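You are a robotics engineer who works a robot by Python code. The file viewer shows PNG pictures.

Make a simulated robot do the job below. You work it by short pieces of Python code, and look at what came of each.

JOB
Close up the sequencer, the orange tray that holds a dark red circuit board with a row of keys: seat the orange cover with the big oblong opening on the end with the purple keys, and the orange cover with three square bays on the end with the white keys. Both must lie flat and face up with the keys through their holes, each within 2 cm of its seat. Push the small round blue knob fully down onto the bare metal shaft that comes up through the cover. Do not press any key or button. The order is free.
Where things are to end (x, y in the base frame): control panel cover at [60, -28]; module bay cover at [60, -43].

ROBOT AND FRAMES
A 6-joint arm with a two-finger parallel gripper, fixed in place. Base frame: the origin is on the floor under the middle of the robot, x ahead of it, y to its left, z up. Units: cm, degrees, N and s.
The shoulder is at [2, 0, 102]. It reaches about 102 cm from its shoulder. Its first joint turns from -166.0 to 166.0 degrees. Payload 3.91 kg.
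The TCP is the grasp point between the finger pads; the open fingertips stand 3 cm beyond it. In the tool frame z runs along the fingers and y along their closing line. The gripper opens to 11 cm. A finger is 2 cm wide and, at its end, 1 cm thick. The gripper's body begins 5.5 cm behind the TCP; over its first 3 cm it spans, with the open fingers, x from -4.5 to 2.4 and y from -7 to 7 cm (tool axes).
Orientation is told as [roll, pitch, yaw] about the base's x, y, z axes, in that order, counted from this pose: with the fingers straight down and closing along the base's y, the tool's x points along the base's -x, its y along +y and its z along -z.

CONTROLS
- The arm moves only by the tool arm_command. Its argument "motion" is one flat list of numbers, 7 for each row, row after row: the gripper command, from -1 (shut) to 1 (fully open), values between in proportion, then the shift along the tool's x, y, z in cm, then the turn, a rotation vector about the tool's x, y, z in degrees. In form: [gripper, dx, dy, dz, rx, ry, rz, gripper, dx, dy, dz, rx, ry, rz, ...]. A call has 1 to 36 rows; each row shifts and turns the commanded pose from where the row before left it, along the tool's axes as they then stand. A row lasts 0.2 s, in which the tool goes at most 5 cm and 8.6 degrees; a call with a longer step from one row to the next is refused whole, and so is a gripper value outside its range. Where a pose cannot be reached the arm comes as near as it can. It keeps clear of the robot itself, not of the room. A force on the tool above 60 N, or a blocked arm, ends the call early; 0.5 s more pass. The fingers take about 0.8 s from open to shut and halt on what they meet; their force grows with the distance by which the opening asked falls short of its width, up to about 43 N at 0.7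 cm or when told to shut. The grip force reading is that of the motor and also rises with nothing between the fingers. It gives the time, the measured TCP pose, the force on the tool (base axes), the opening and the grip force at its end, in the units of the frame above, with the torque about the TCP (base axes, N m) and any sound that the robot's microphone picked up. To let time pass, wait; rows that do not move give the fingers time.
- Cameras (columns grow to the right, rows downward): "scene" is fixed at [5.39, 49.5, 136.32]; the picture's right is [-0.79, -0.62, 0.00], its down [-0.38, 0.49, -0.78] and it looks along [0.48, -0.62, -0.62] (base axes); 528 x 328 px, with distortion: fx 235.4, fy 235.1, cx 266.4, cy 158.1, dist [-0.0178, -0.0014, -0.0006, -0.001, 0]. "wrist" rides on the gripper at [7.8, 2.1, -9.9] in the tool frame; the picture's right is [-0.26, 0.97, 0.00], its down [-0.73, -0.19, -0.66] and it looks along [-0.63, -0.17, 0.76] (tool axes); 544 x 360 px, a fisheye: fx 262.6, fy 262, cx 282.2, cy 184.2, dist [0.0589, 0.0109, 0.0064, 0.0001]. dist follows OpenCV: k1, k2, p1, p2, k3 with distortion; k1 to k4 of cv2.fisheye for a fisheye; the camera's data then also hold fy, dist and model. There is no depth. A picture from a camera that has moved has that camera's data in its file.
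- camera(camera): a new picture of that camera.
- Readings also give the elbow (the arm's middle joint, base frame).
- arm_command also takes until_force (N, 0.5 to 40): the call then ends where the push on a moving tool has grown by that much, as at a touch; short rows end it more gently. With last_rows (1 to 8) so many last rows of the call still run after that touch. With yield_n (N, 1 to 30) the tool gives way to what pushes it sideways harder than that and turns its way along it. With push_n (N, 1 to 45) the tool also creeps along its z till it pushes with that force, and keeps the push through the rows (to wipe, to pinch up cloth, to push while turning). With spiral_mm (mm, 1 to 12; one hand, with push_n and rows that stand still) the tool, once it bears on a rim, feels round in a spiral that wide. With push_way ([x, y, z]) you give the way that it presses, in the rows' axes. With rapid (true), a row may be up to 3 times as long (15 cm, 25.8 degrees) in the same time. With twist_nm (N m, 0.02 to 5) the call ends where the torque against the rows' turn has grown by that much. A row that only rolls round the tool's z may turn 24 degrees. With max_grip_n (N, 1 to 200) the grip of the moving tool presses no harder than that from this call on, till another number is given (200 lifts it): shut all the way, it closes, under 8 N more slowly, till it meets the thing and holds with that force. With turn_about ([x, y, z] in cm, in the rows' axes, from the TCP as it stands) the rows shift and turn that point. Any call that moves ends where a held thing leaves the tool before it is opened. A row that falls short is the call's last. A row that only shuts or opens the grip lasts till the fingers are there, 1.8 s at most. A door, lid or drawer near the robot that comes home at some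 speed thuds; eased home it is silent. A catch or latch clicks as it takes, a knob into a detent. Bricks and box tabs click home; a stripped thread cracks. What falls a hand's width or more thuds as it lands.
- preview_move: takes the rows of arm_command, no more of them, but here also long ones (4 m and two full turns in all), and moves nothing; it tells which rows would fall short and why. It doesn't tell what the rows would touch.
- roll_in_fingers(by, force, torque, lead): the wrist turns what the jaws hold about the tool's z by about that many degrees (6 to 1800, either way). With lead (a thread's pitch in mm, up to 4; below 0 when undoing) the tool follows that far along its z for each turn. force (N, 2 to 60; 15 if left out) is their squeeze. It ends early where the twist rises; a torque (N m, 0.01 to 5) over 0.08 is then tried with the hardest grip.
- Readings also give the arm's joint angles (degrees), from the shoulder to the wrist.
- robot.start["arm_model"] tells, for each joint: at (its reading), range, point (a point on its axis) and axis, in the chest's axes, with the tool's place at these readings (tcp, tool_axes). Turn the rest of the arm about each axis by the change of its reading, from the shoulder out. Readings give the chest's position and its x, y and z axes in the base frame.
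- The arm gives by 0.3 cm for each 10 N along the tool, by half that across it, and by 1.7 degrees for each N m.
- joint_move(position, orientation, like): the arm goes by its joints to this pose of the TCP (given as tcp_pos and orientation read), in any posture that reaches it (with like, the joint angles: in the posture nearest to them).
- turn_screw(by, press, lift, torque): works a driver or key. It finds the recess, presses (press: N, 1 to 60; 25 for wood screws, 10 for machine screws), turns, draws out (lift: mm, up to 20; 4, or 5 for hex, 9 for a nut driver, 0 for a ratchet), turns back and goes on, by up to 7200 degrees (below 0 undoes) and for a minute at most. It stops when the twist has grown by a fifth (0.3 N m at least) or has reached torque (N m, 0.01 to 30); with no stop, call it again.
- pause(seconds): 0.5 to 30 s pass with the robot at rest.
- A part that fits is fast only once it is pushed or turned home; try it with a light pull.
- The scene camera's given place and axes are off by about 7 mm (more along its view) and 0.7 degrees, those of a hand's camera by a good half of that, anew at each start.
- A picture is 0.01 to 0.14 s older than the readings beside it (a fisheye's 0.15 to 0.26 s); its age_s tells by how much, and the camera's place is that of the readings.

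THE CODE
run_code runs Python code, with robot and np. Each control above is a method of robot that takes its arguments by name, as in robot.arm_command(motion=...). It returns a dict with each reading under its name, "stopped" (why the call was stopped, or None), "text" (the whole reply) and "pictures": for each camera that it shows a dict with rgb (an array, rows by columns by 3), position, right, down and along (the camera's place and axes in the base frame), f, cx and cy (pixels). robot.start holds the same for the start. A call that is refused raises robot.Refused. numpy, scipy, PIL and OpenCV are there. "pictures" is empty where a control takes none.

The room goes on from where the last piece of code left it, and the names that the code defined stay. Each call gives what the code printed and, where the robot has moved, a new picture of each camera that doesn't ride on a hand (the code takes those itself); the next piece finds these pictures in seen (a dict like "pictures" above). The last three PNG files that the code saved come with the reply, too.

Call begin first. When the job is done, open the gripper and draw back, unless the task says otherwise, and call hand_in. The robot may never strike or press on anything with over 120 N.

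Request:
begin()

```text
The code runs in /workdir/runs/start0.
time: 0.0
tcp_pos: [33.24, -41.53, 107.17]
orientation: [0.0, -0.1, 0.0]
ft_force: [-0.5, 0.7, 0.4]
wrist_torque: [0.01, 0.02, 0.03]
width: 11.02
grip_force: 0.1
joint angles: [53.1, 24.0, 0.0, 82.1, 0.0, 73.8, -53.1]
elbow: [10.76, -11.47, 141.39]
chest position: [-0.04, -0.09, 102.0]
chest axes: [[1.0, 0.0, 0.0], [0.0, 1.0, 0.0], [0.0, 0.0, 1.0]]
at 0 s; pictures: scene
```

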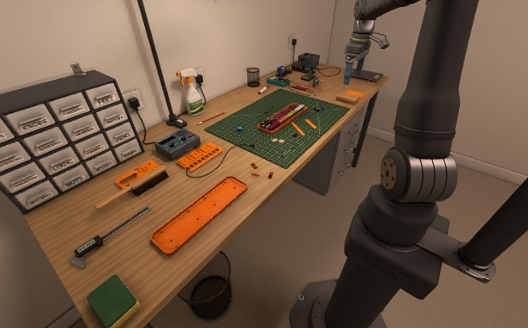

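```python
from PIL import Image
import cv2
print(robot.start.keys())
print(robot.start['arm_model'])
p=robot.start['pictures']['scene']
print({k:v for k,v in p.items() if k!='rgb'})
im=Image.fromarray(p['rgb']); im.crop((80,40,400,260)).resize((1280,880),Image.LANCZOS).save('s.png')
r=robot.camera(camera='wrist')
print(r['text'])
w=r['pictures']['wrist']
print({k:v for k,v in w.items() if k!='rgb'})
Image.fromarray(w['rgb']).resize((1088,720),Image.LANCZOS).save('w.png')
```

```text
dict_keys(['stopped', 'text', 'time', 'tcp_pos', 'orientation', 'ft_force', 'wrist_torque', 'width', 'grip_force', 'joint angles', 'elbow', 'chest position', 'chest axes', 'pictures', 'arm_model'])
{'at': [53.11, 24.05, 0.0, 82.12, 0.0, 73.82, -53.12], 'range': [[-164.0, 164.0], [-84.0, 118.0], [0.0, 0.0], [2.0, 152.0], [-164.0, 164.0], [-115.0, 115.0], [-172.0, 172.0]], 'point': [[2.0, 0.0, -17.0], [2.0, 0.0, 0.0], [5.08, -4.11, 11.51], [10.63, -11.5, 39.58], [17.51, -20.66, 33.13], [33.19, -41.56, 25.55], [33.19, -41.56, 18.55]], 'axis': [[0.0, 0.0, -1.0], [0.7998, 0.6002, 0.0], [0.0, 0.0, 0.0], [0.7998, 0.6002, 0.0], [0.5765, -0.7682, -0.2786], [0.7998, 0.6002, 0.0], [0.0001, -0.0002, -1.0]], 'slides': [False, False, False, False, False, False, False], 'tcp': [33.19, -41.56, 5.05], 'tool_axes': [[-1.0, -0.0001, -0.0001], [-0.0001, 1.0, -0.0002], [0.0001, -0.0002, -1.0]]}
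{'position': array([  5.39,  49.5 , 136.32]), 'right': array([-0.7873, -0.6166,  0.    ]), 'down': array([-0.3823,  0.488 , -0.7847]), 'along': array([ 0.4838, -0.6177, -0.6199]), 'f': 235.4, 'cx': 266.4, 'cy': 158.1, 'fy': 235.1, 'dist': array([-0.0178, -0.0014, -0.0006, -0.001 ,  0.    ]), 'model': 'radial', 'age_s': 0.054}
taken
{'position': array([ 25.42, -39.53, 116.96]), 'right': array([ 2.579e-01,  9.662e-01, -1.000e-04]), 'down': array([ 0.7302, -0.1948,  0.6549]), 'along': array([ 0.6327, -0.169 , -0.7557]), 'f': 262.6, 'cx': 282.2, 'cy': 184.2, 'fy': 262.0, 'dist': array([0.0589, 0.0109, 0.0064, 0.0001]), 'model': 'fisheye', 'age_s': 0.253}
at 0 s; pictures: s.png, w.png
```

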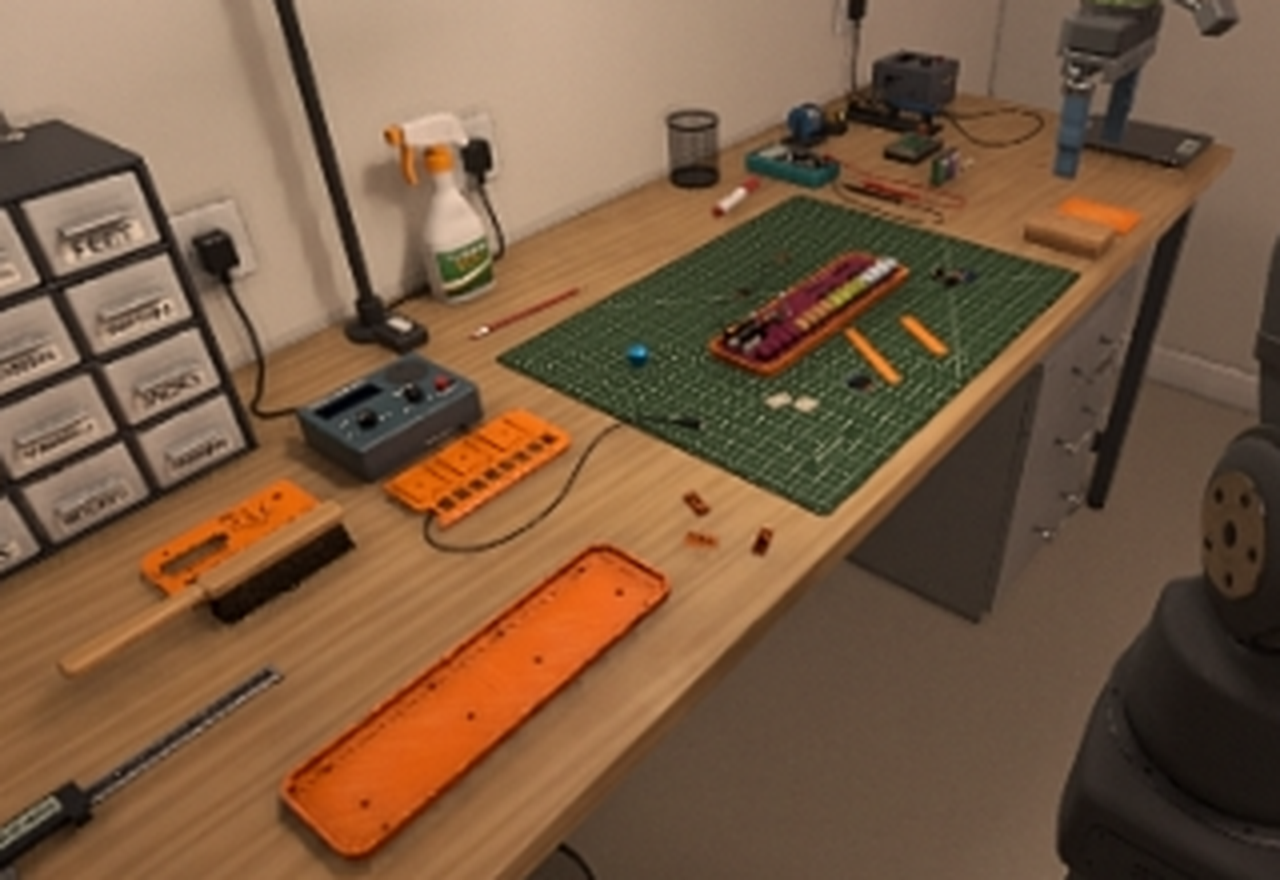

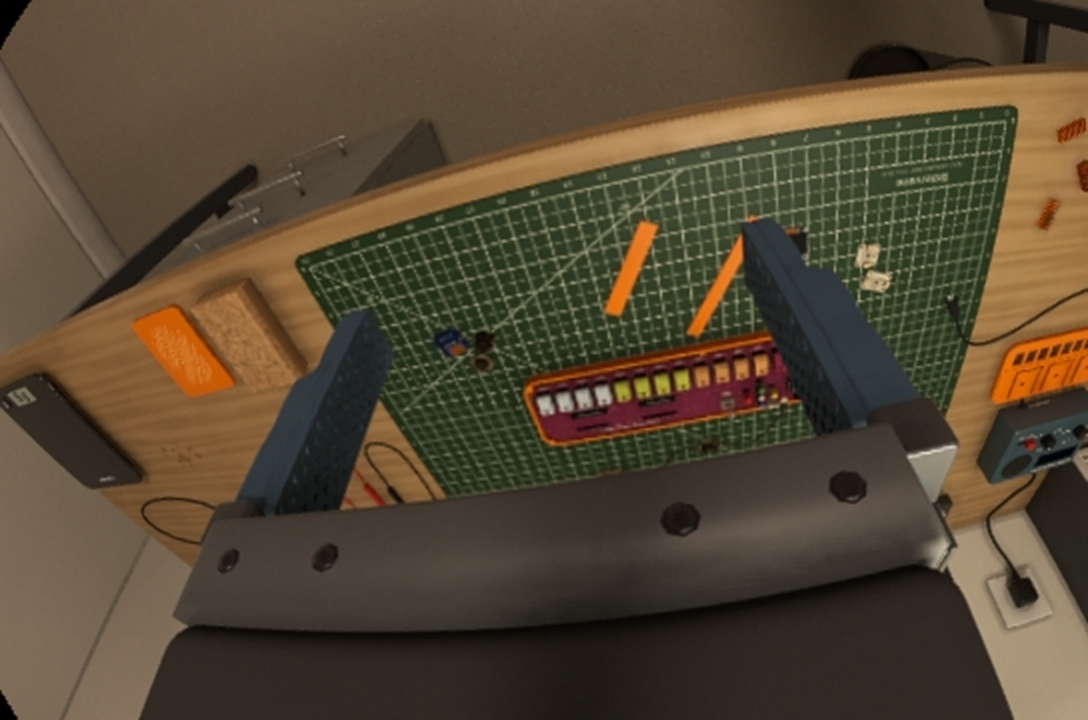

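```python
from scipy.spatial.transform import Rotation as Rot
from scipy.optimize import least_squares
R0=np.diag([-1.,1,-1])
def Rof(o): return Rot.from_euler('xyz',o,degrees=True).as_matrix()@R0
def oof(R): return Rot.from_matrix(R@R0.T).as_euler('xyz',degrees=True)
def Kof(c): return np.array([[c['f'],0,c['cx']],[0,c['fy'],c['cy']],[0,0,1.]])
def CR(c): return np.array([c['right'],c['down'],c['along']]).T
def rays(c,uv):
    uv=np.array(uv,float).reshape(-1,2)
    if c['model']=='fisheye':
        x=(uv[:,0]-c['cx'])/c['f']; y=(uv[:,1]-c['cy'])/c['fy']
        td=np.hypot(x,y)+1e-12; k=c['dist']; t=td.copy()
        for i in range(30):
            t=t-(t*(1+k[0]*t**2+k[1]*t**4+k[2]*t**6+k[3]*t**8)-td)/(1+3*k[0]*t**2+5*k[1]*t**4+7*k[2]*t**6+9*k[3]*t**8)
        d=np.c_[np.sin(t)*x/td,np.sin(t)*y/td,np.cos(t)]
    else:
        n=cv2.undistortPoints(uv.reshape(-1,1,2),Kof(c),np.array(c['dist'])).reshape(-1,2)
        d=np.c_[n,np.ones(len(n))]; d/=np.linalg.norm(d,axis=1)[:,None]
    return d@CR(c).T
def proj(c,P):
    P=np.array(P,float).reshape(-1,3); q=(P-c['position'])@CR(c)
    if c['model']=='fisheye':
        r=np.hypot(q[:,0],q[:,1])+1e-12; t=np.arctan2(r,q[:,2]); k=c['dist']
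        td=t*(1+k[0]*t**2+k[1]*t**4+k[2]*t**6+k[3]*t**8)
        return np.c_[c['cx']+c['f']*td*q[:,0]/r,c['cy']+c['fy']*td*q[:,1]/r]
    x=q[:,0]/q[:,2]; y=q[:,1]/q[:,2]; k=c['dist']; r2=x*x+y*y; s=1+k[0]*r2+k[1]*r2**2+k[4]*r2**3
    return np.c_[c['cx']+c['f']*(x*s+2*k[2]*x*y+k[3]*(r2+2*x*x)),c['cy']+c['fy']*(y*s+k[2]*(r2+2*y*y)+2*k[3]*x*y)]
def onz(c,uv,z):
    d=rays(c,uv); return c['position']+d*((z-c['position'][2])/d[:,2])[:,None]
def tri(obs):
    A=np.zeros((3,3));b=np.zeros(3);L=[]
    for c,uv in obs:
        d=rays(c,uv)[0];M=np.eye(3)-np.outer(d,d);A+=M;b+=M@c['position'];L.append((M,c['position']))
    P=np.linalg.solve(A,b); return P,[round(float(np.linalg.norm(M@(P-p))),2) for M,p in L]
np.set_printoptions(precision=2,suppress=True,linewidth=160)
S0=robot.start['pictures']['scene']; W0=w
def s4(x,y): return (80+(x+.5)/4-.5,40+(y+.5)/4-.5)
def w2(x,y): return ((x+.5)/2-.5,(y+.5)/2-.5)
print(tri([(S0,s4(826,516)),(W0,w2(1016,106))]))
print(tri([(S0,s4(1080,273)),(W0,w2(297,257))]))
print(tri([(S0,s4(945,353)),(W0,w2(650,223))]))
print(tri([(S0,s4(694,503)),(W0,w2(1047,213))]))
for n,uv in dict(knob=(637,355),bay=(478,465),ctl=(230,540),brush=(280,560),brush_end=(65,668),radio=(390,420),tray=(475,700),seq=(810,312)).items():
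    print(n,onz(S0,s4(*uv),76))
```

```text
(array([39.2 , -5.85, 80.19]), [0.45, 0.45])
(array([ 39.22, -65.61,  80.99]), [1.15, 1.15])
(array([ 44.23, -37.56,  80.34]), [0.64, 0.64])
(array([49.77,  0.26, 80.23]), [0.45, 0.45])
knob [[ 77.7  -20.86  76.  ]]
bay [[75.56  5.58 76.  ]]
ctl [[84.95 27.79 76.  ]]
brush [[78.63 26.33 76.  ]]
brush_end [[80.77 44.48 76.  ]]
radio [[89.82  6.33 76.  ]]
tray [[51.58 25.53 76.  ]]
seq [[ 67.23 -42.95  76.  ]]
at 0 s; pictures: none, as the robot has not moved
```

```python
ST={'r':robot.start,'g':1.0}
def cur():
    r=ST['r']; return np.array(r['tcp_pos'],float),Rof(r['orientation'])
def show(r):
    print('t',r['time'],'p',r['tcp_pos'],'o',r['orientation'],'F',r['ft_force'],'T',r['wrist_torque'],'w',r['width'],'gf',r['grip_force'],'stop',r['stopped'])
    for l in r['text'].split('\n'):
        if not l.startswith(('time','tcp_pos','orientation','ft_force','wrist_torque','width','grip_force','joint','elbow','chest')): print('   >',l)
def mkrows(p0,Ra,p1,Rb,g,step=3.0,astep=6.0):
    rv=Rot.from_matrix(Ra.T@Rb).as_rotvec()
    n=max(1,int(np.ceil(max(np.linalg.norm(p1-p0)/step,np.degrees(np.linalg.norm(rv))/astep))))
    rows=[];R=Ra.copy()
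    for i in range(n):
        rows.append([g,*(R.T@((p1-p0)/n)),*np.degrees(rv/n)]); R=R@Rot.from_rotvec(rv/n).as_matrix()
    return rows
def cmd(rows,quiet=False,**k):
    for i in range(0,len(rows),36):
        r=robot.arm_command(motion=[float(x) for row in rows[i:i+36] for x in row],**k); ST['r']=r
        if r['stopped']: break
    if not quiet or r['stopped']: show(r)
    return r
def goto(p=None,o=None,g=None,step=3.0,astep=6.0,quiet=False,**k):
    p0,Ra=cur()
    if g is not None: ST['g']=g
    p1=p0 if p is None else np.array(p,float)
    Rb=Ra if o is None else (np.array(o) if np.ndim(o)==2 else Rof(o))
    return cmd(mkrows(p0,Ra,p1,Rb,ST['g'],step,astep),quiet,**k)
def rel(d,**k):
    p0,Ra=cur(); return goto(p0+np.array(d,float),None,**k)
def gw(w): return w/11*2-1
def grip(g,n=1,**k):
    ST['g']=g; return cmd([[g,0,0,0,0,0,0]]*n,**k)
PICS={}
def snap(name,save=True,wait=True):
    if wait: ST['r']=robot.pause(seconds=0.5)
    r=robot.camera(camera='wrist'); c=dict(r['pictures']['wrist']); c['tcp'],c['R']=cur(); c['w']=ST['r']['width']; PICS[name]=c
    if save: Image.fromarray(c['rgb']).resize((1088,720),Image.LANCZOS).save(name+'.png')
    return c
from PIL import ImageDraw
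def ortho(c,x0,x1,y0,y1,z,s=30,name=None,grid=2):
    # picture up = +x, picture left = +y
    H=int((x1-x0)*s);W=int((y1-y0)*s)
    X,Y=np.meshgrid(x1-(np.arange(H)+.5)/s,y1-(np.arange(W)+.5)/s,indexing='ij')
    uv=proj(c,np.c_[X.ravel(),Y.ravel(),np.full(X.size,z)]).reshape(H,W,2).astype(np.float32)
    im=cv2.remap(c['rgb'],uv[...,0],uv[...,1],cv2.INTER_CUBIC)
    if name:
        I=Image.fromarray(im);d=ImageDraw.Draw(I)
        for x in np.arange(np.ceil(x0/grid)*grid,x1,grid):
            v=(x1-x)*s; d.line([0,v,10,v],fill='cyan'); d.text((12,v-5),'%g'%x,fill='cyan')
            for y in np.arange(np.ceil(y0/grid)*grid,y1,grid):
                u=(y1-y)*s; d.ellipse([u-1,v-1,u+1,v+1],fill='cyan')
        for y in np.arange(np.ceil(y0/grid)*grid,y1,grid):
            u=(y1-y)*s; d.line([u,0,u,10],fill='cyan'); d.text((u-8,12),'%g'%y,fill='cyan')
        I.save(name+'.png')
    return im
goto([52,-33,102],[0,25,0])
c=snap('a1'); print(c['position'],c['along'])
ortho(c,40,80,-60,-10,80.3,24,'o1',5);
```

```text
t 2.1 p [52.08, -33.02, 101.94] o [-0.2, 25.3, -0.2] F [-0.3, -0.1, -0.7] T [-0.02, 0.07, 0.0] w 11.02 gf 0.1 stop None
[ 49.28 -30.98 114.22] [ 0.25 -0.17 -0.95]
at 3 s; pictures: scene, a1.png, o1.png
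```

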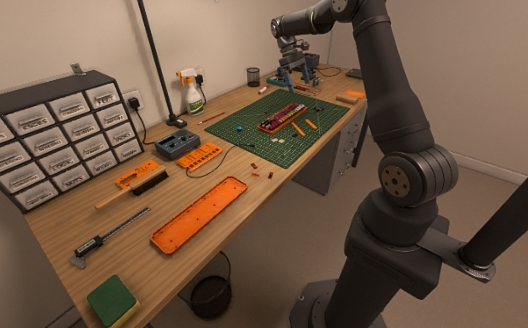

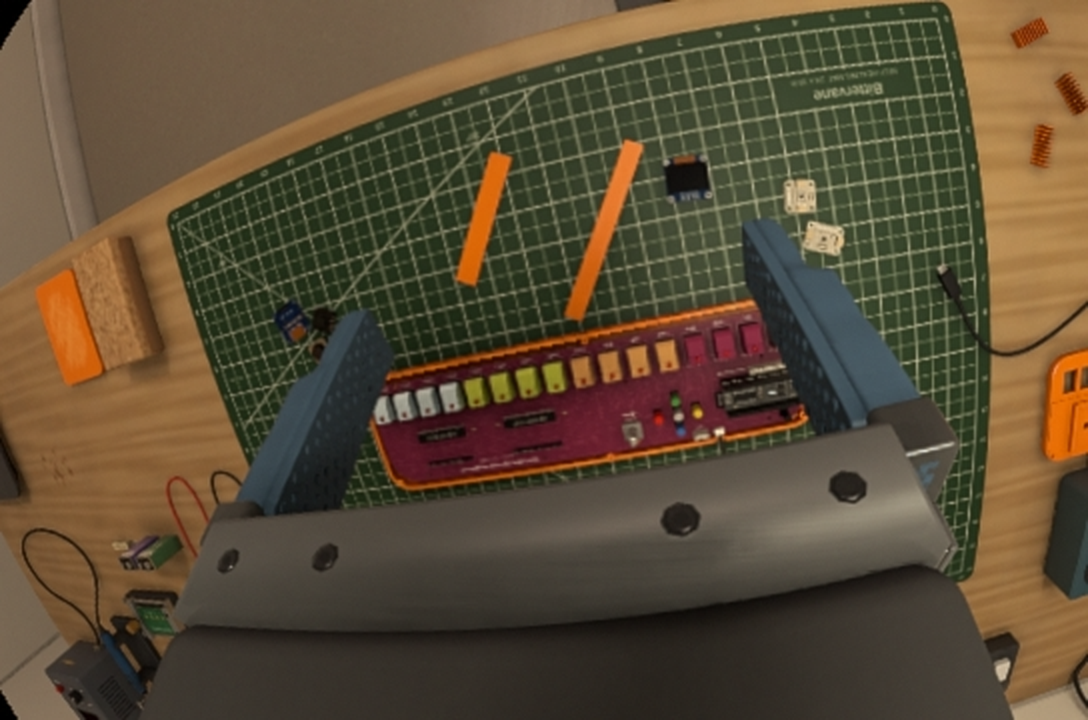

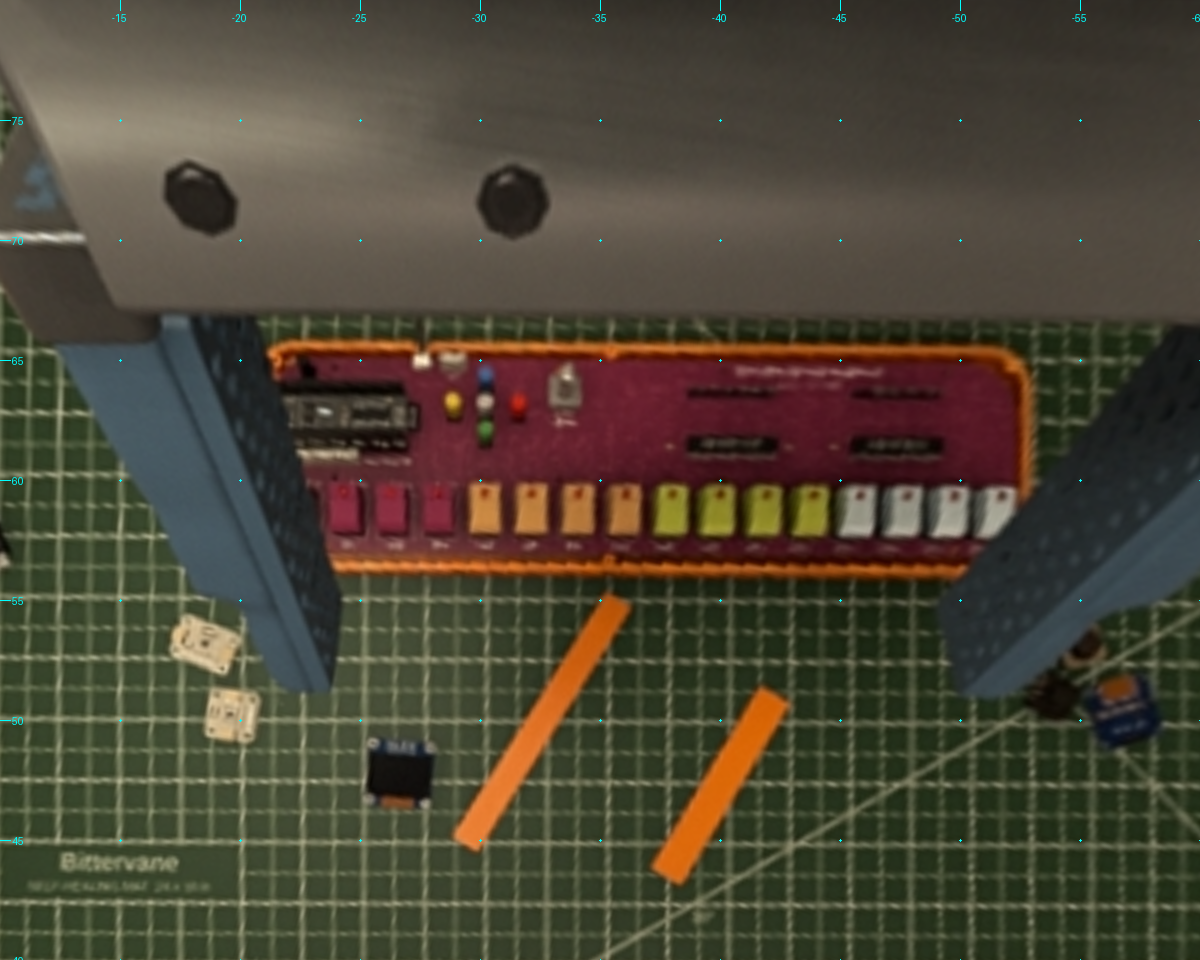

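```python
goto([60,-18,100],[0,25,0],quiet=True)
c=snap('a2',False)
ortho(c,50,78,-40,0,80.3,30,'o2',2)
goto([64,9,100],[0,20,0],quiet=True)
c=snap('a3')
ortho(c,55,85,-8,32,80.3,30,'o3',2);
```

```text
at 8 s; pictures: scene, o2.png, a3.png, o3.png
```

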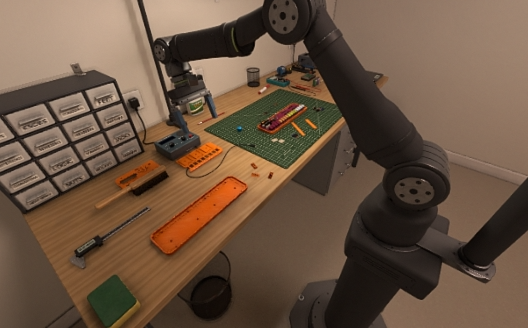

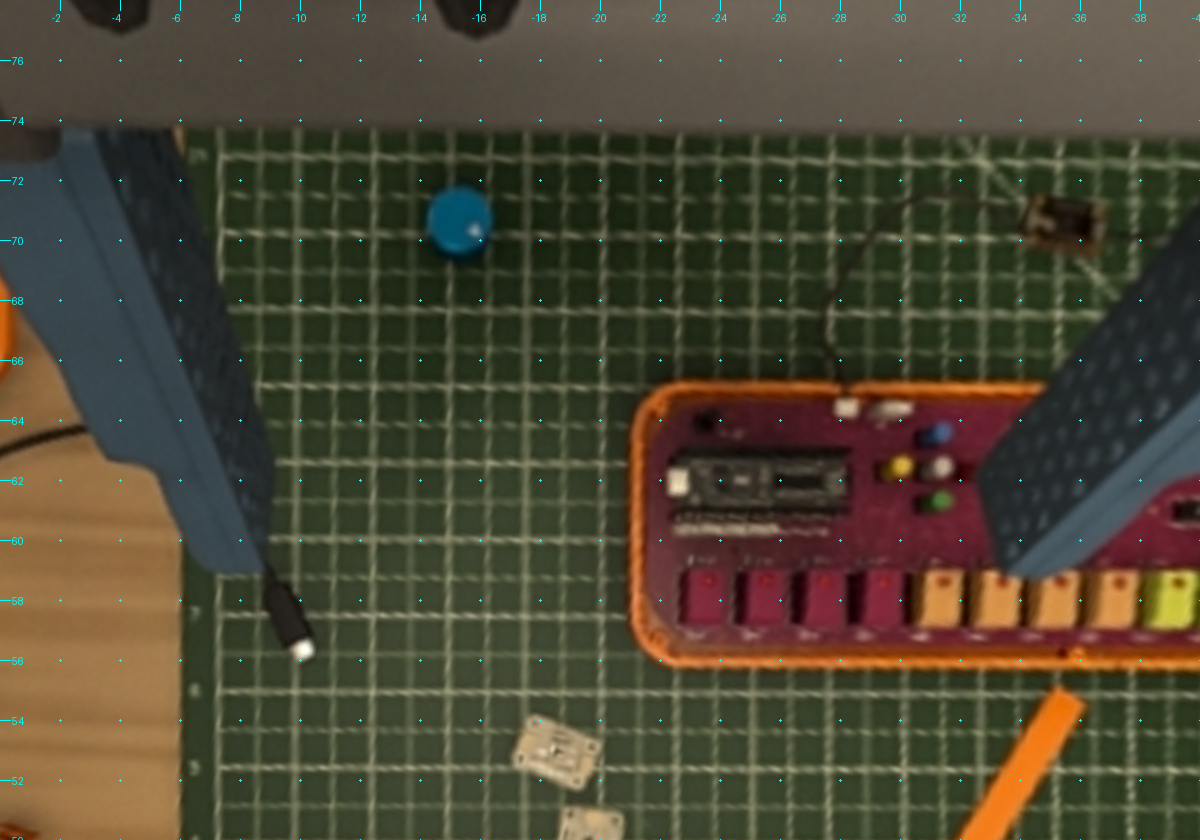

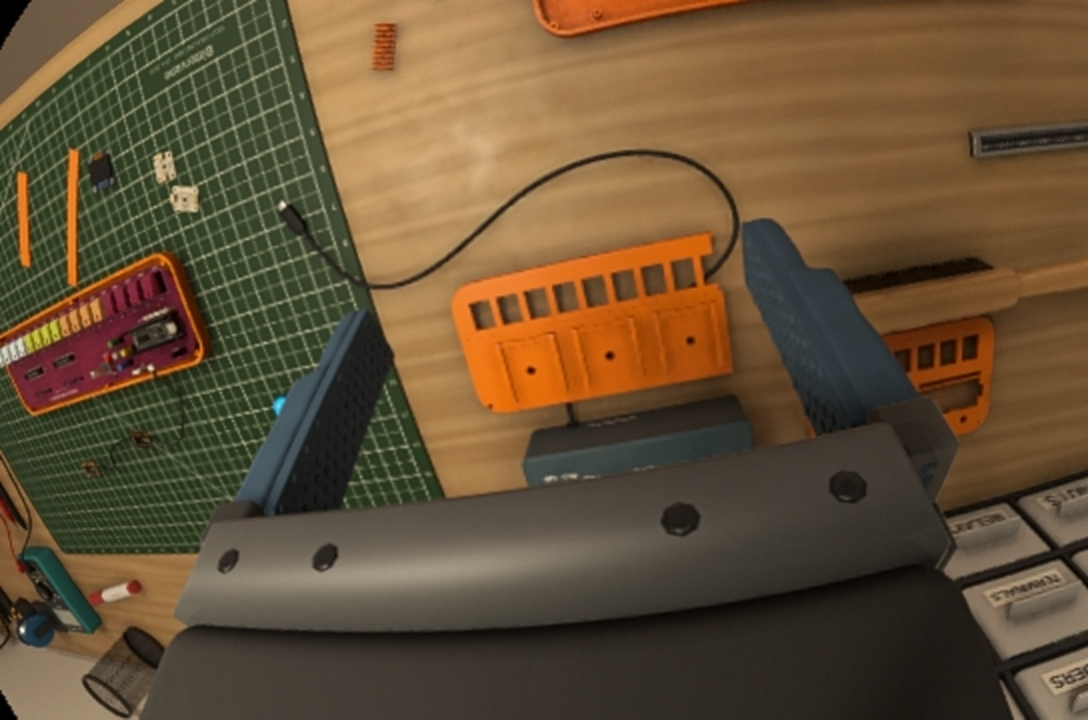

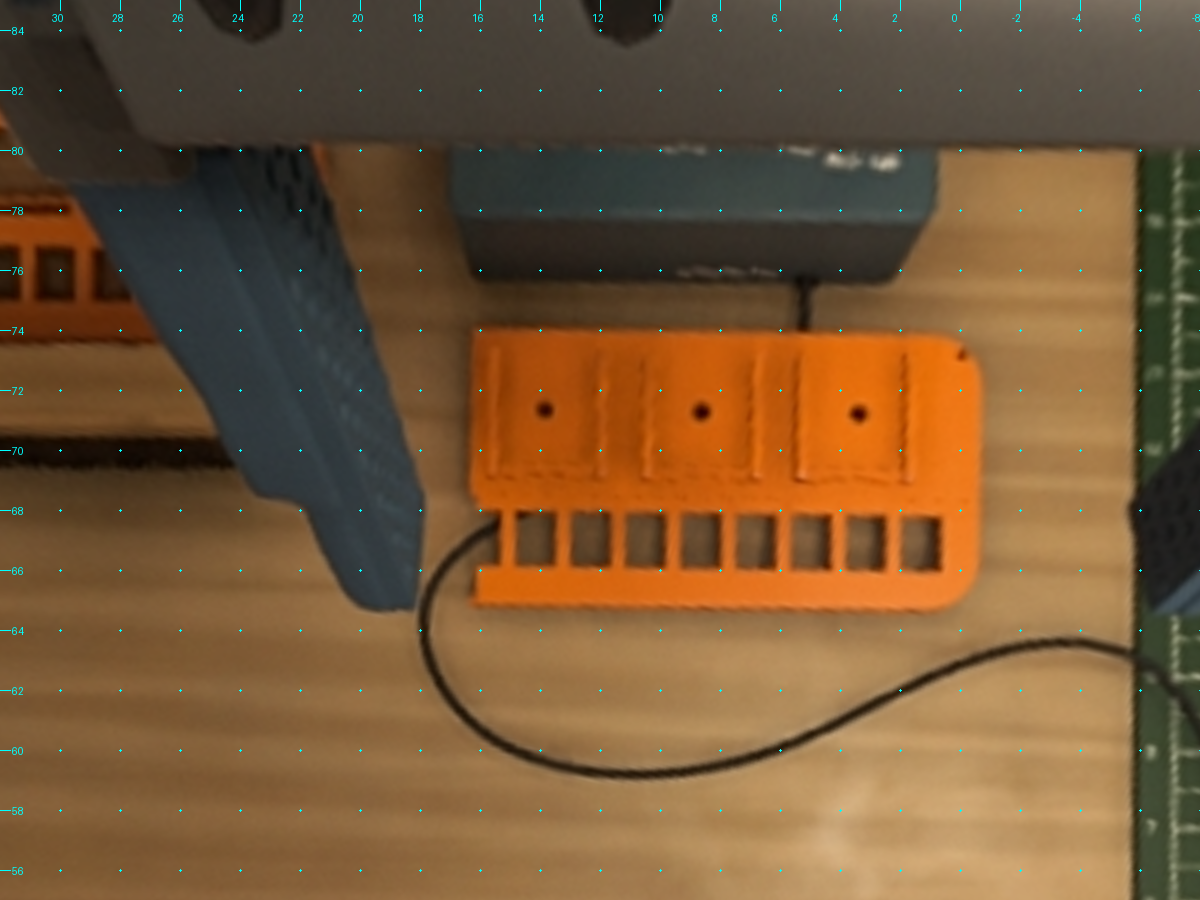

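```python
goto([68,27,102],[0,15,0],quiet=True)
c=snap('a4')
ortho(c,62,90,12,50,80.3,30,'o4',2);
```

```text
at 10 s; pictures: scene, a4.png, o4.png
```

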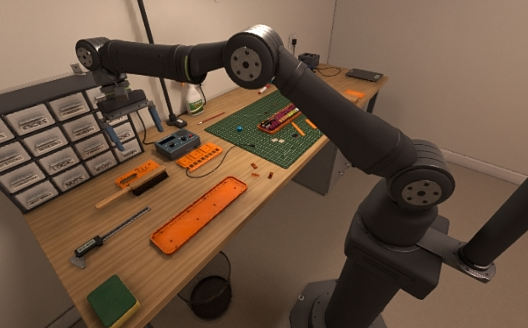

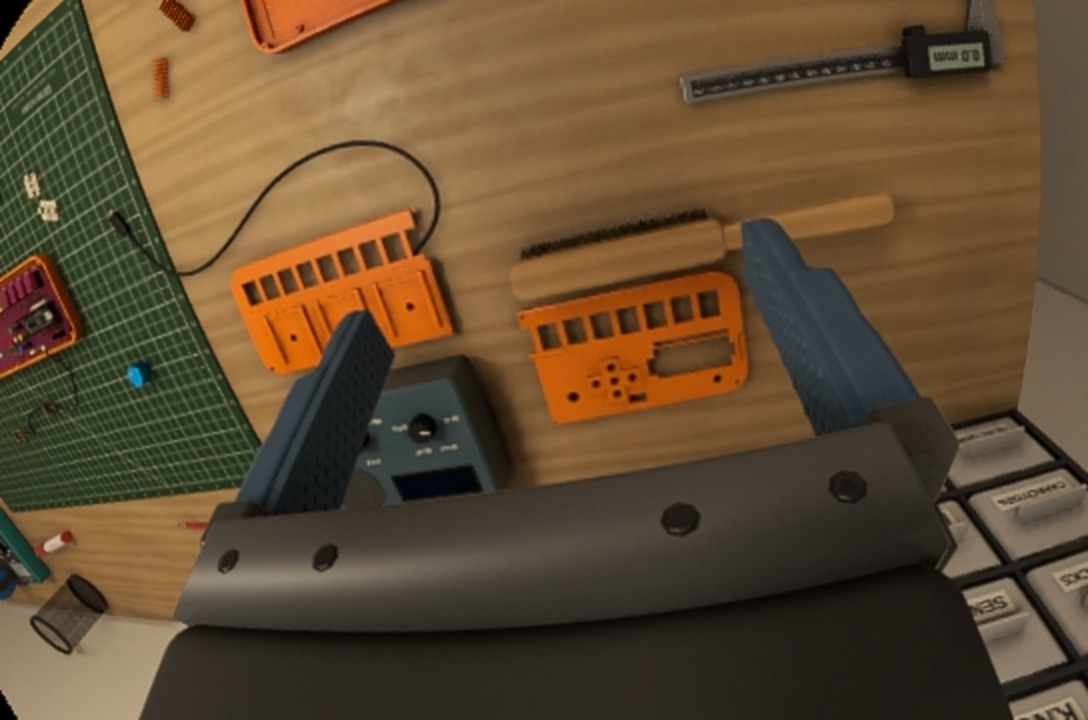

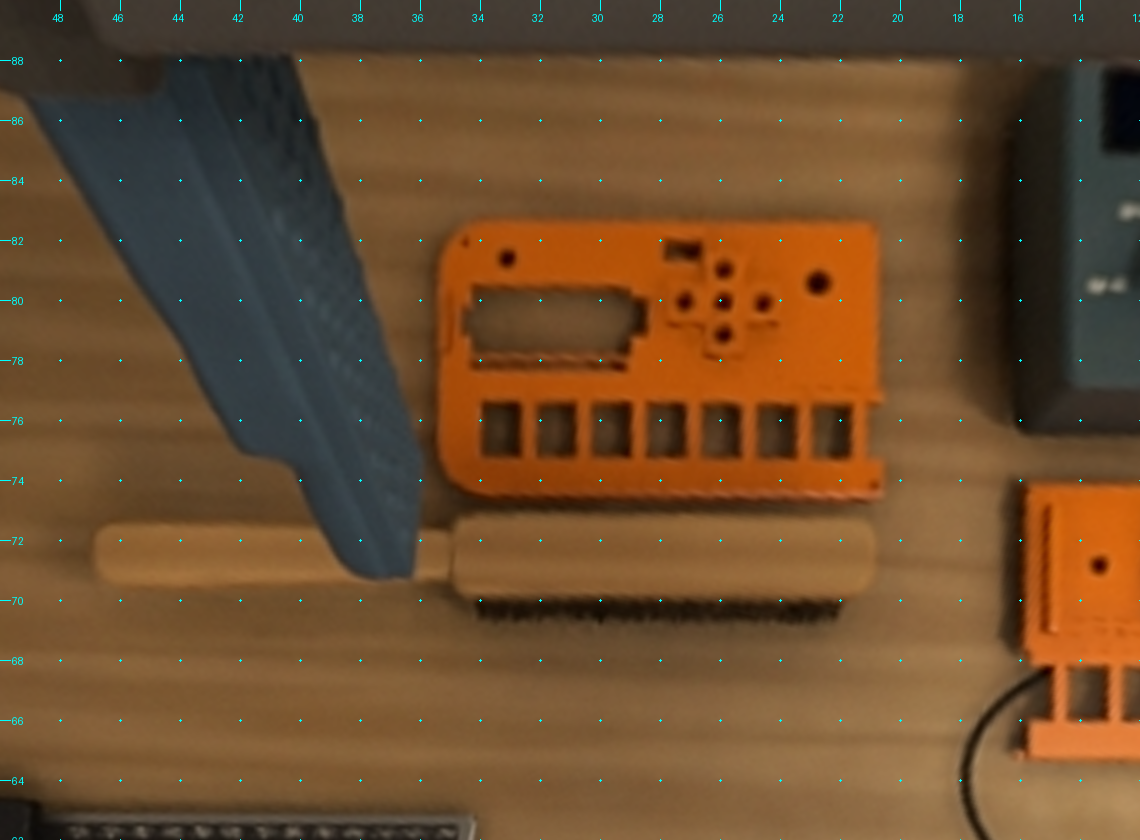

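```python
goto([58,0,104],[0,15,0],quiet=True)
goto([58,-30,94],[0,25,0],quiet=True); snap('b1',False)
goto([58,-42,94],[0,25,0],quiet=True); snap('b2',False)
goto([58,-42,94],[0,20,45],quiet=True); snap('b3',False)
goto([60,-45,93],[0,20,90],quiet=True); snap('b4')
goto([60,-30,93],[0,20,90],quiet=True); snap('b5')
goto([60,-30,93],[0,0,90],quiet=True); snap('b6')
show(ST['r']); print(ST['r']['joint angles'])
```

```text
t 26.0 p [60.21, -30.1, 92.95] o [-0.5, 0.3, 90.0] F [-0.1, -0.8, -0.4] T [0.01, -0.02, 0.0] w 11.02 gf 0.0 stop None
   > mean force: [0.11, -0.14, -0.24]
[27.4, 48.9, 0.0, 64.1, 0.0, 66.5, -117.3]
at 26 s; pictures: scene, b4.png, b5.png, b6.png
```

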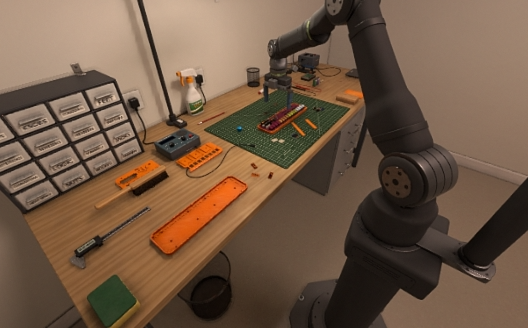

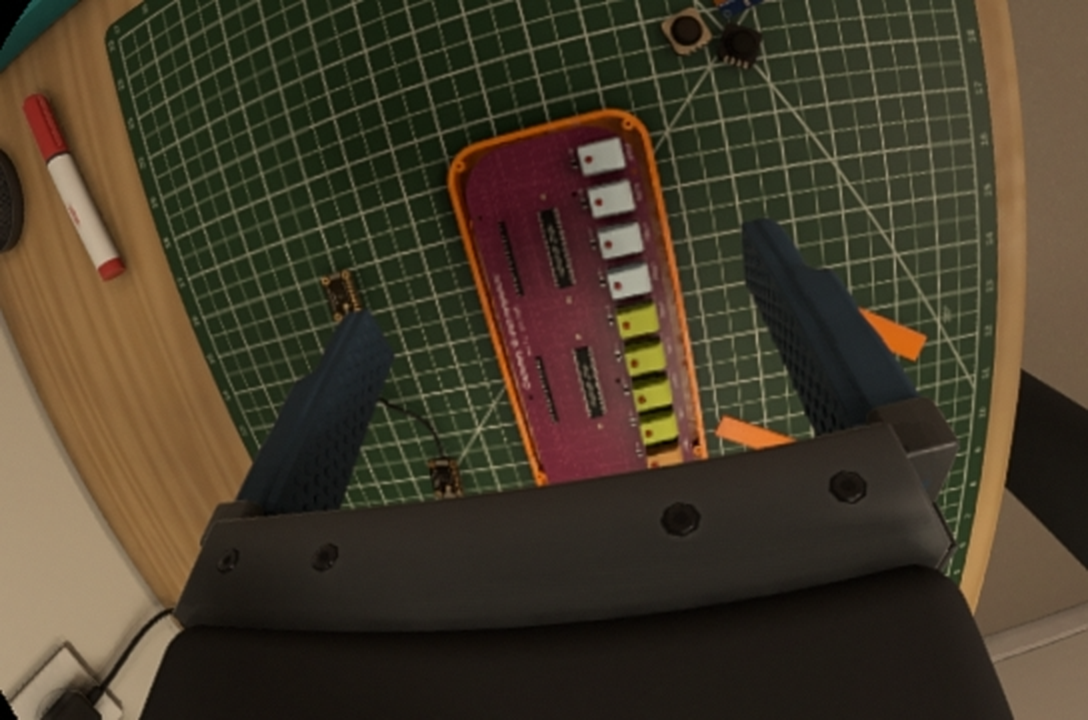

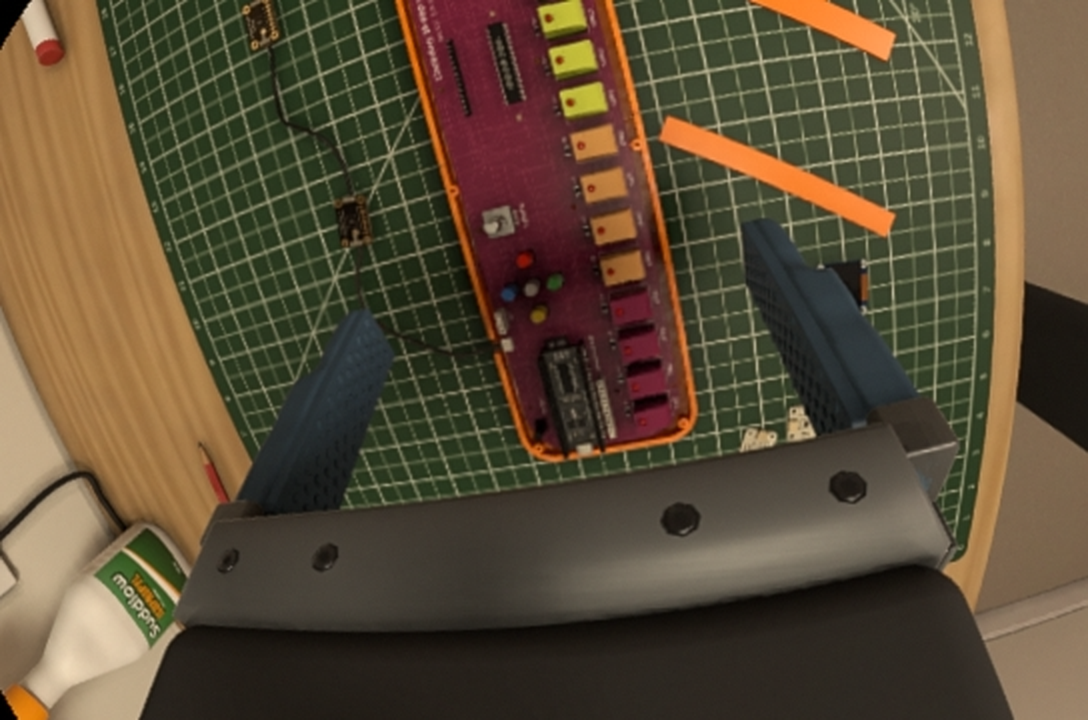

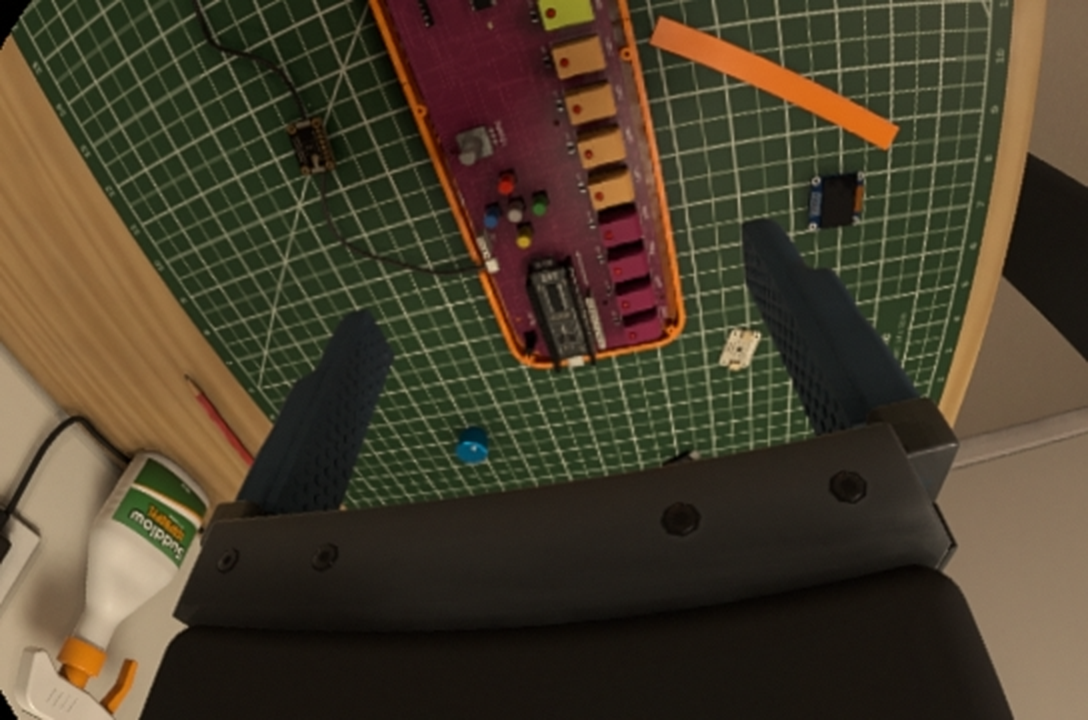

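```python
goto([60,-42,91],[0,0,90],quiet=True); snap('b7',False)
goto([60,-35,95],[0,10,0],quiet=True); snap('b8',False)
goto([60,-30,94],[0,20,-45],quiet=True); snap('b9',False)
goto([60,-28,92],[0,20,-90],quiet=True); snap('b10')
goto([60,-28,91],[0,0,-90],quiet=True); snap('b11')
goto([60,-42,91],[0,0,-90],quiet=True); snap('b12',False)
goto([60,-42,93],[0,25,-90],quiet=True); snap('b13')
show(ST['r']); print(ST['r']['joint angles'])
for k,c in PICS.items():
    print(k,c['R'].T@(c['position']-c['tcp']),(c['R'].T@CR(c)).T.ravel())
```

```text
t 42.8 p [59.95, -42.08, 92.89] o [0.3, 25.1, -89.6] F [0.2, 0.7, -0.1] T [-0.03, -0.05, 0.02] w 11.02 gf 0.1 stop None
   > mean force: [0.28, -0.21, 0.63]
[41.2, 68.2, 0.0, 30.3, 18.8, 98.2, 48.5]
a1 [ 7.72  2.02 -9.91] [-0.26  0.97 -0.   -0.73 -0.19 -0.66 -0.64 -0.17  0.75]
a2 [ 7.76  2.2  -9.85] [-0.26  0.97 -0.   -0.73 -0.2  -0.66 -0.63 -0.17  0.76]
a3 [ 7.7   2.18 -9.9 ] [-0.26  0.97 -0.   -0.73 -0.2  -0.65 -0.63 -0.17  0.76]
a4 [ 7.85  2.21 -9.94] [-0.26  0.97 -0.   -0.73 -0.2  -0.65 -0.63 -0.17  0.76]
b1 [  7.75   2.11 -10.  ] [-0.26  0.97 -0.   -0.73 -0.19 -0.66 -0.63 -0.17  0.75]
b2 [ 7.84  2.06 -9.8 ] [-0.26  0.97  0.   -0.73 -0.19 -0.65 -0.63 -0.17  0.76]
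b3 [ 7.66  2.02 -9.85] [-0.26  0.97 -0.   -0.73 -0.2  -0.66 -0.63 -0.17  0.75]
b4 [ 7.76  2.02 -9.97] [-0.26  0.97  0.   -0.73 -0.19 -0.66 -0.63 -0.17  0.75]
b5 [ 7.8   1.9  -9.88] [-0.26  0.97  0.   -0.73 -0.19 -0.65 -0.63 -0.17  0.76]
b6 [ 7.88  2.03 -9.82] [-0.26  0.97 -0.   -0.73 -0.2  -0.66 -0.64 -0.17  0.75]
b7 [ 7.75  2.   -9.82] [-0.26  0.97 -0.   -0.73 -0.2  -0.65 -0.63 -0.17  0.76]
b8 [ 7.76  2.1  -9.95] [-0.26  0.97 -0.   -0.73 -0.19 -0.66 -0.63 -0.17  0.76]
b9 [ 7.72  2.15 -9.79] [-0.26  0.97  0.   -0.73 -0.19 -0.66 -0.63 -0.17  0.75]
b10 [ 7.94  2.24 -9.83] [-0.26  0.97 -0.   -0.73 -0.2  -0.65 -0.63 -0.17  0.76]
b11 [ 7.87  2.   -9.74] [-0.26  0.97  0.   -0.73 -0.19 -0.65 -0.63 -0.17  0.76]
b12 [ 7.82  2.25 -9.88] [-0.26  0.97  0.   -0.73 -0.19 -0.66 -0.63 -0.17  0.75]
b13 [ 8.02  2.19 -9.84] [-0.26  0.97  0.   -0.73 -0.2  -0.66 -0.63 -0.17  0.75]
at 43 s; pictures: scene, b10.png, b11.png, b13.png
```

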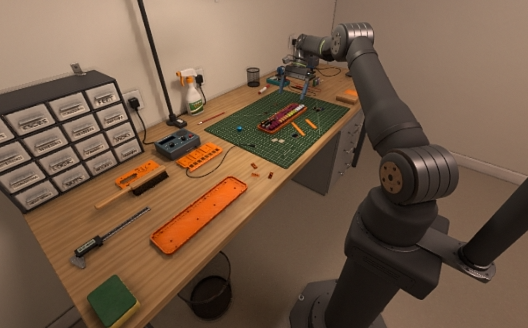

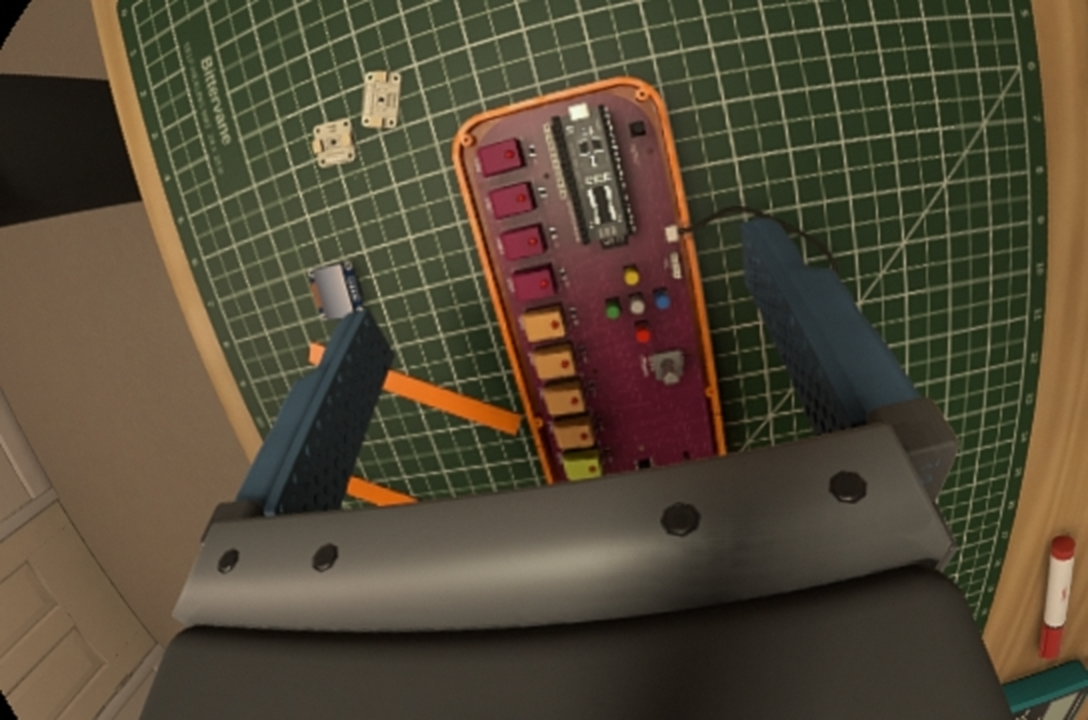

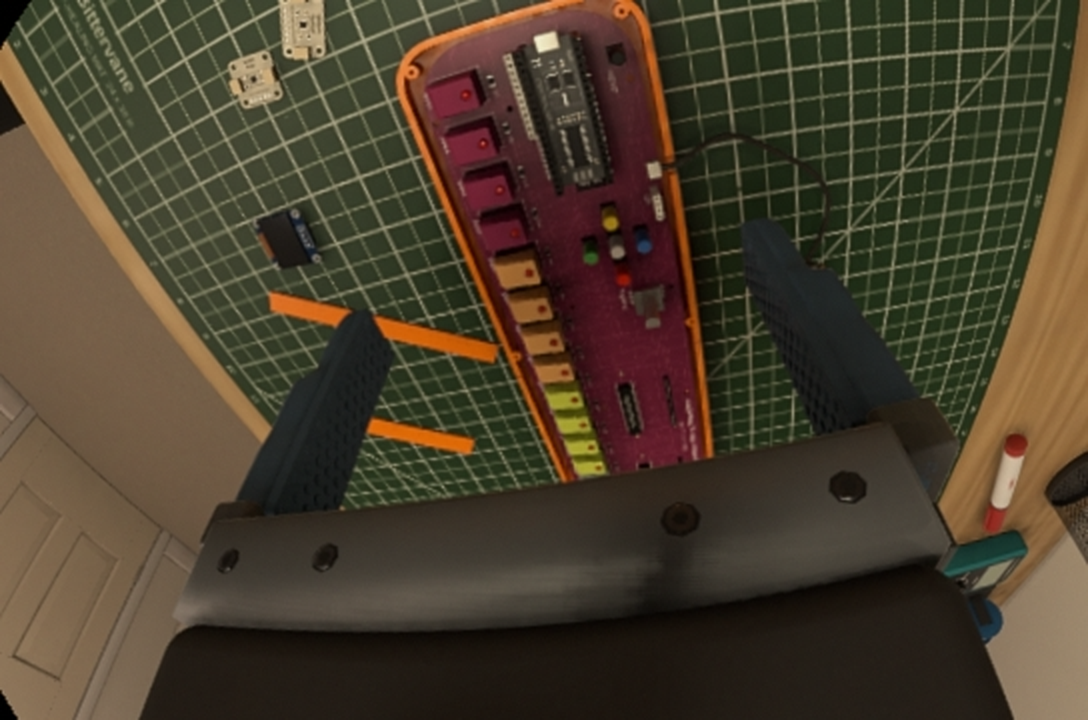

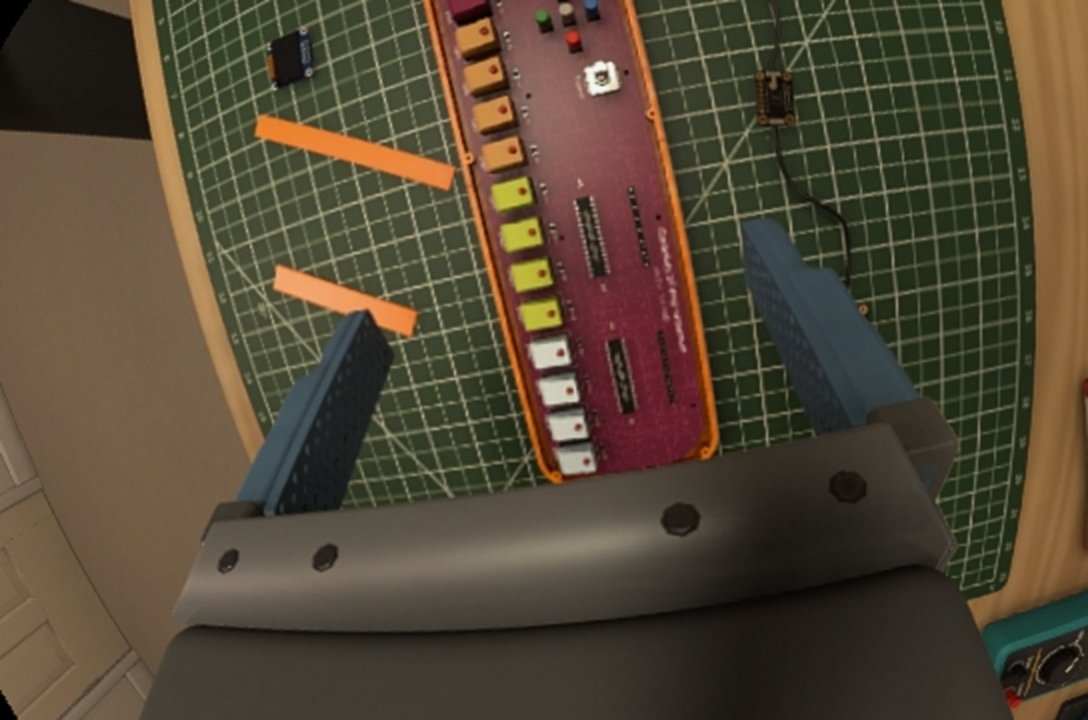

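```python
obs={
'fm':dict(b5=(636,146),b6=(626,54),b10=(539,423),b11=(516,356),b13=(469,158)),
'bm':dict(b5=(453,189),b6=(421,109),b10=(710,392),b11=(689,322),b13=(651,114),a1=(611,456)),
'fl':dict(b5=(684,425),b6=(673,329),b10=(467,140),b11=(412,72)),
'bl':dict(b5=(539,449),b10=(642,93),b11=(621,9)),
'fr':dict(b4=(628,124),b13=(556,477)),
'br':dict(b4=(460,165),b13=(706,453)),
'yel':dict(b5=(539,315),b6=(524,241),b10=(631,277),b11=(610,217),a1=(698,411)),
'red':dict(b5=(525,259),b6=(506,184),b10=(643,335),b11=(624,280),b13=(573,40),a1=(658,417)),
'grn':dict(b5=(555,283),b6=(540,205),b10=(613,311),b11=(590,257),b13=(543,18),a1=(676,400)),
's1a':dict(b5=(665,128),b6=(656,30),b10=(518,424),b11=(496,354),b13=(452,179),a1=(574,318),b4=(719,427)),
's1b':dict(b5=(892,224),b6=(894,139),b11=(270,302),b13=(257,125),a1=(633,143)),
's2b':dict(b5=(892,48),b13=(277,276),a1=(501,154),b4=(922,348)),
}
def corr(c,x):
    d=dict(c); C=CR(c); d['position']=c['position']+C@x[:3]; C2=C@Rot.from_rotvec(np.radians(x[3:6])).as_matrix()
    d['right'],d['down'],d['along']=C2.T; return d
names=list(obs)
P0=np.array([tri([(PICS[k],w2(*uv)) for k,uv in obs[n].items()])[0] for n in names])
def res(v):
    x=v[:6];P=v[6:].reshape(-1,3);o=[]
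    for i,n in enumerate(names):
        for k,uv in obs[n].items(): o+=list(proj(corr(PICS[k],x),P[i])[0]-w2(*uv))
    return np.r_[o,x[:3]/0.4,x[3:]/0.4]
v0=np.r_[np.zeros(6),P0.ravel()]
s=least_squares(res,v0); print(np.std(res(v0)),np.std(s.fun)); X0=s.x[:6]; print(X0)
for n,P in zip(names,s.x[6:].reshape(-1,3)): print(n,P)
ims=[ortho(corr(PICS[k],X0),44,74,-50,-20,80.2,14) for k in ['a1','b1','b5','b6','b10','b13']]
Image.fromarray(np.vstack([np.hstack(ims[:3]),np.hstack(ims[3:])])).save('m.png')
```

```text
2.104854274052392 0.69117566216636
[ 0.51 -0.14  0.06 -0.06 -0.27 -0.41]
fm [ 56.37 -34.74  81.59]
bm [ 64.62 -34.83  81.56]
fl [ 56.71 -21.43  81.67]
bl [ 64.13 -21.39  81.78]
fr [ 56.64 -50.76  81.57]
br [ 64.23 -50.88  81.38]
yel [ 62.13 -28.49  82.6 ]
red [ 62.09 -31.13  82.68]
grn [ 61.07 -29.83  82.65]
s1a [ 54.95 -35.27  80.37]
s1b [ 44.87 -29.06  80.51]
s2b [ 43.43 -37.34  80.23]
at 43 s; pictures: m.png
```

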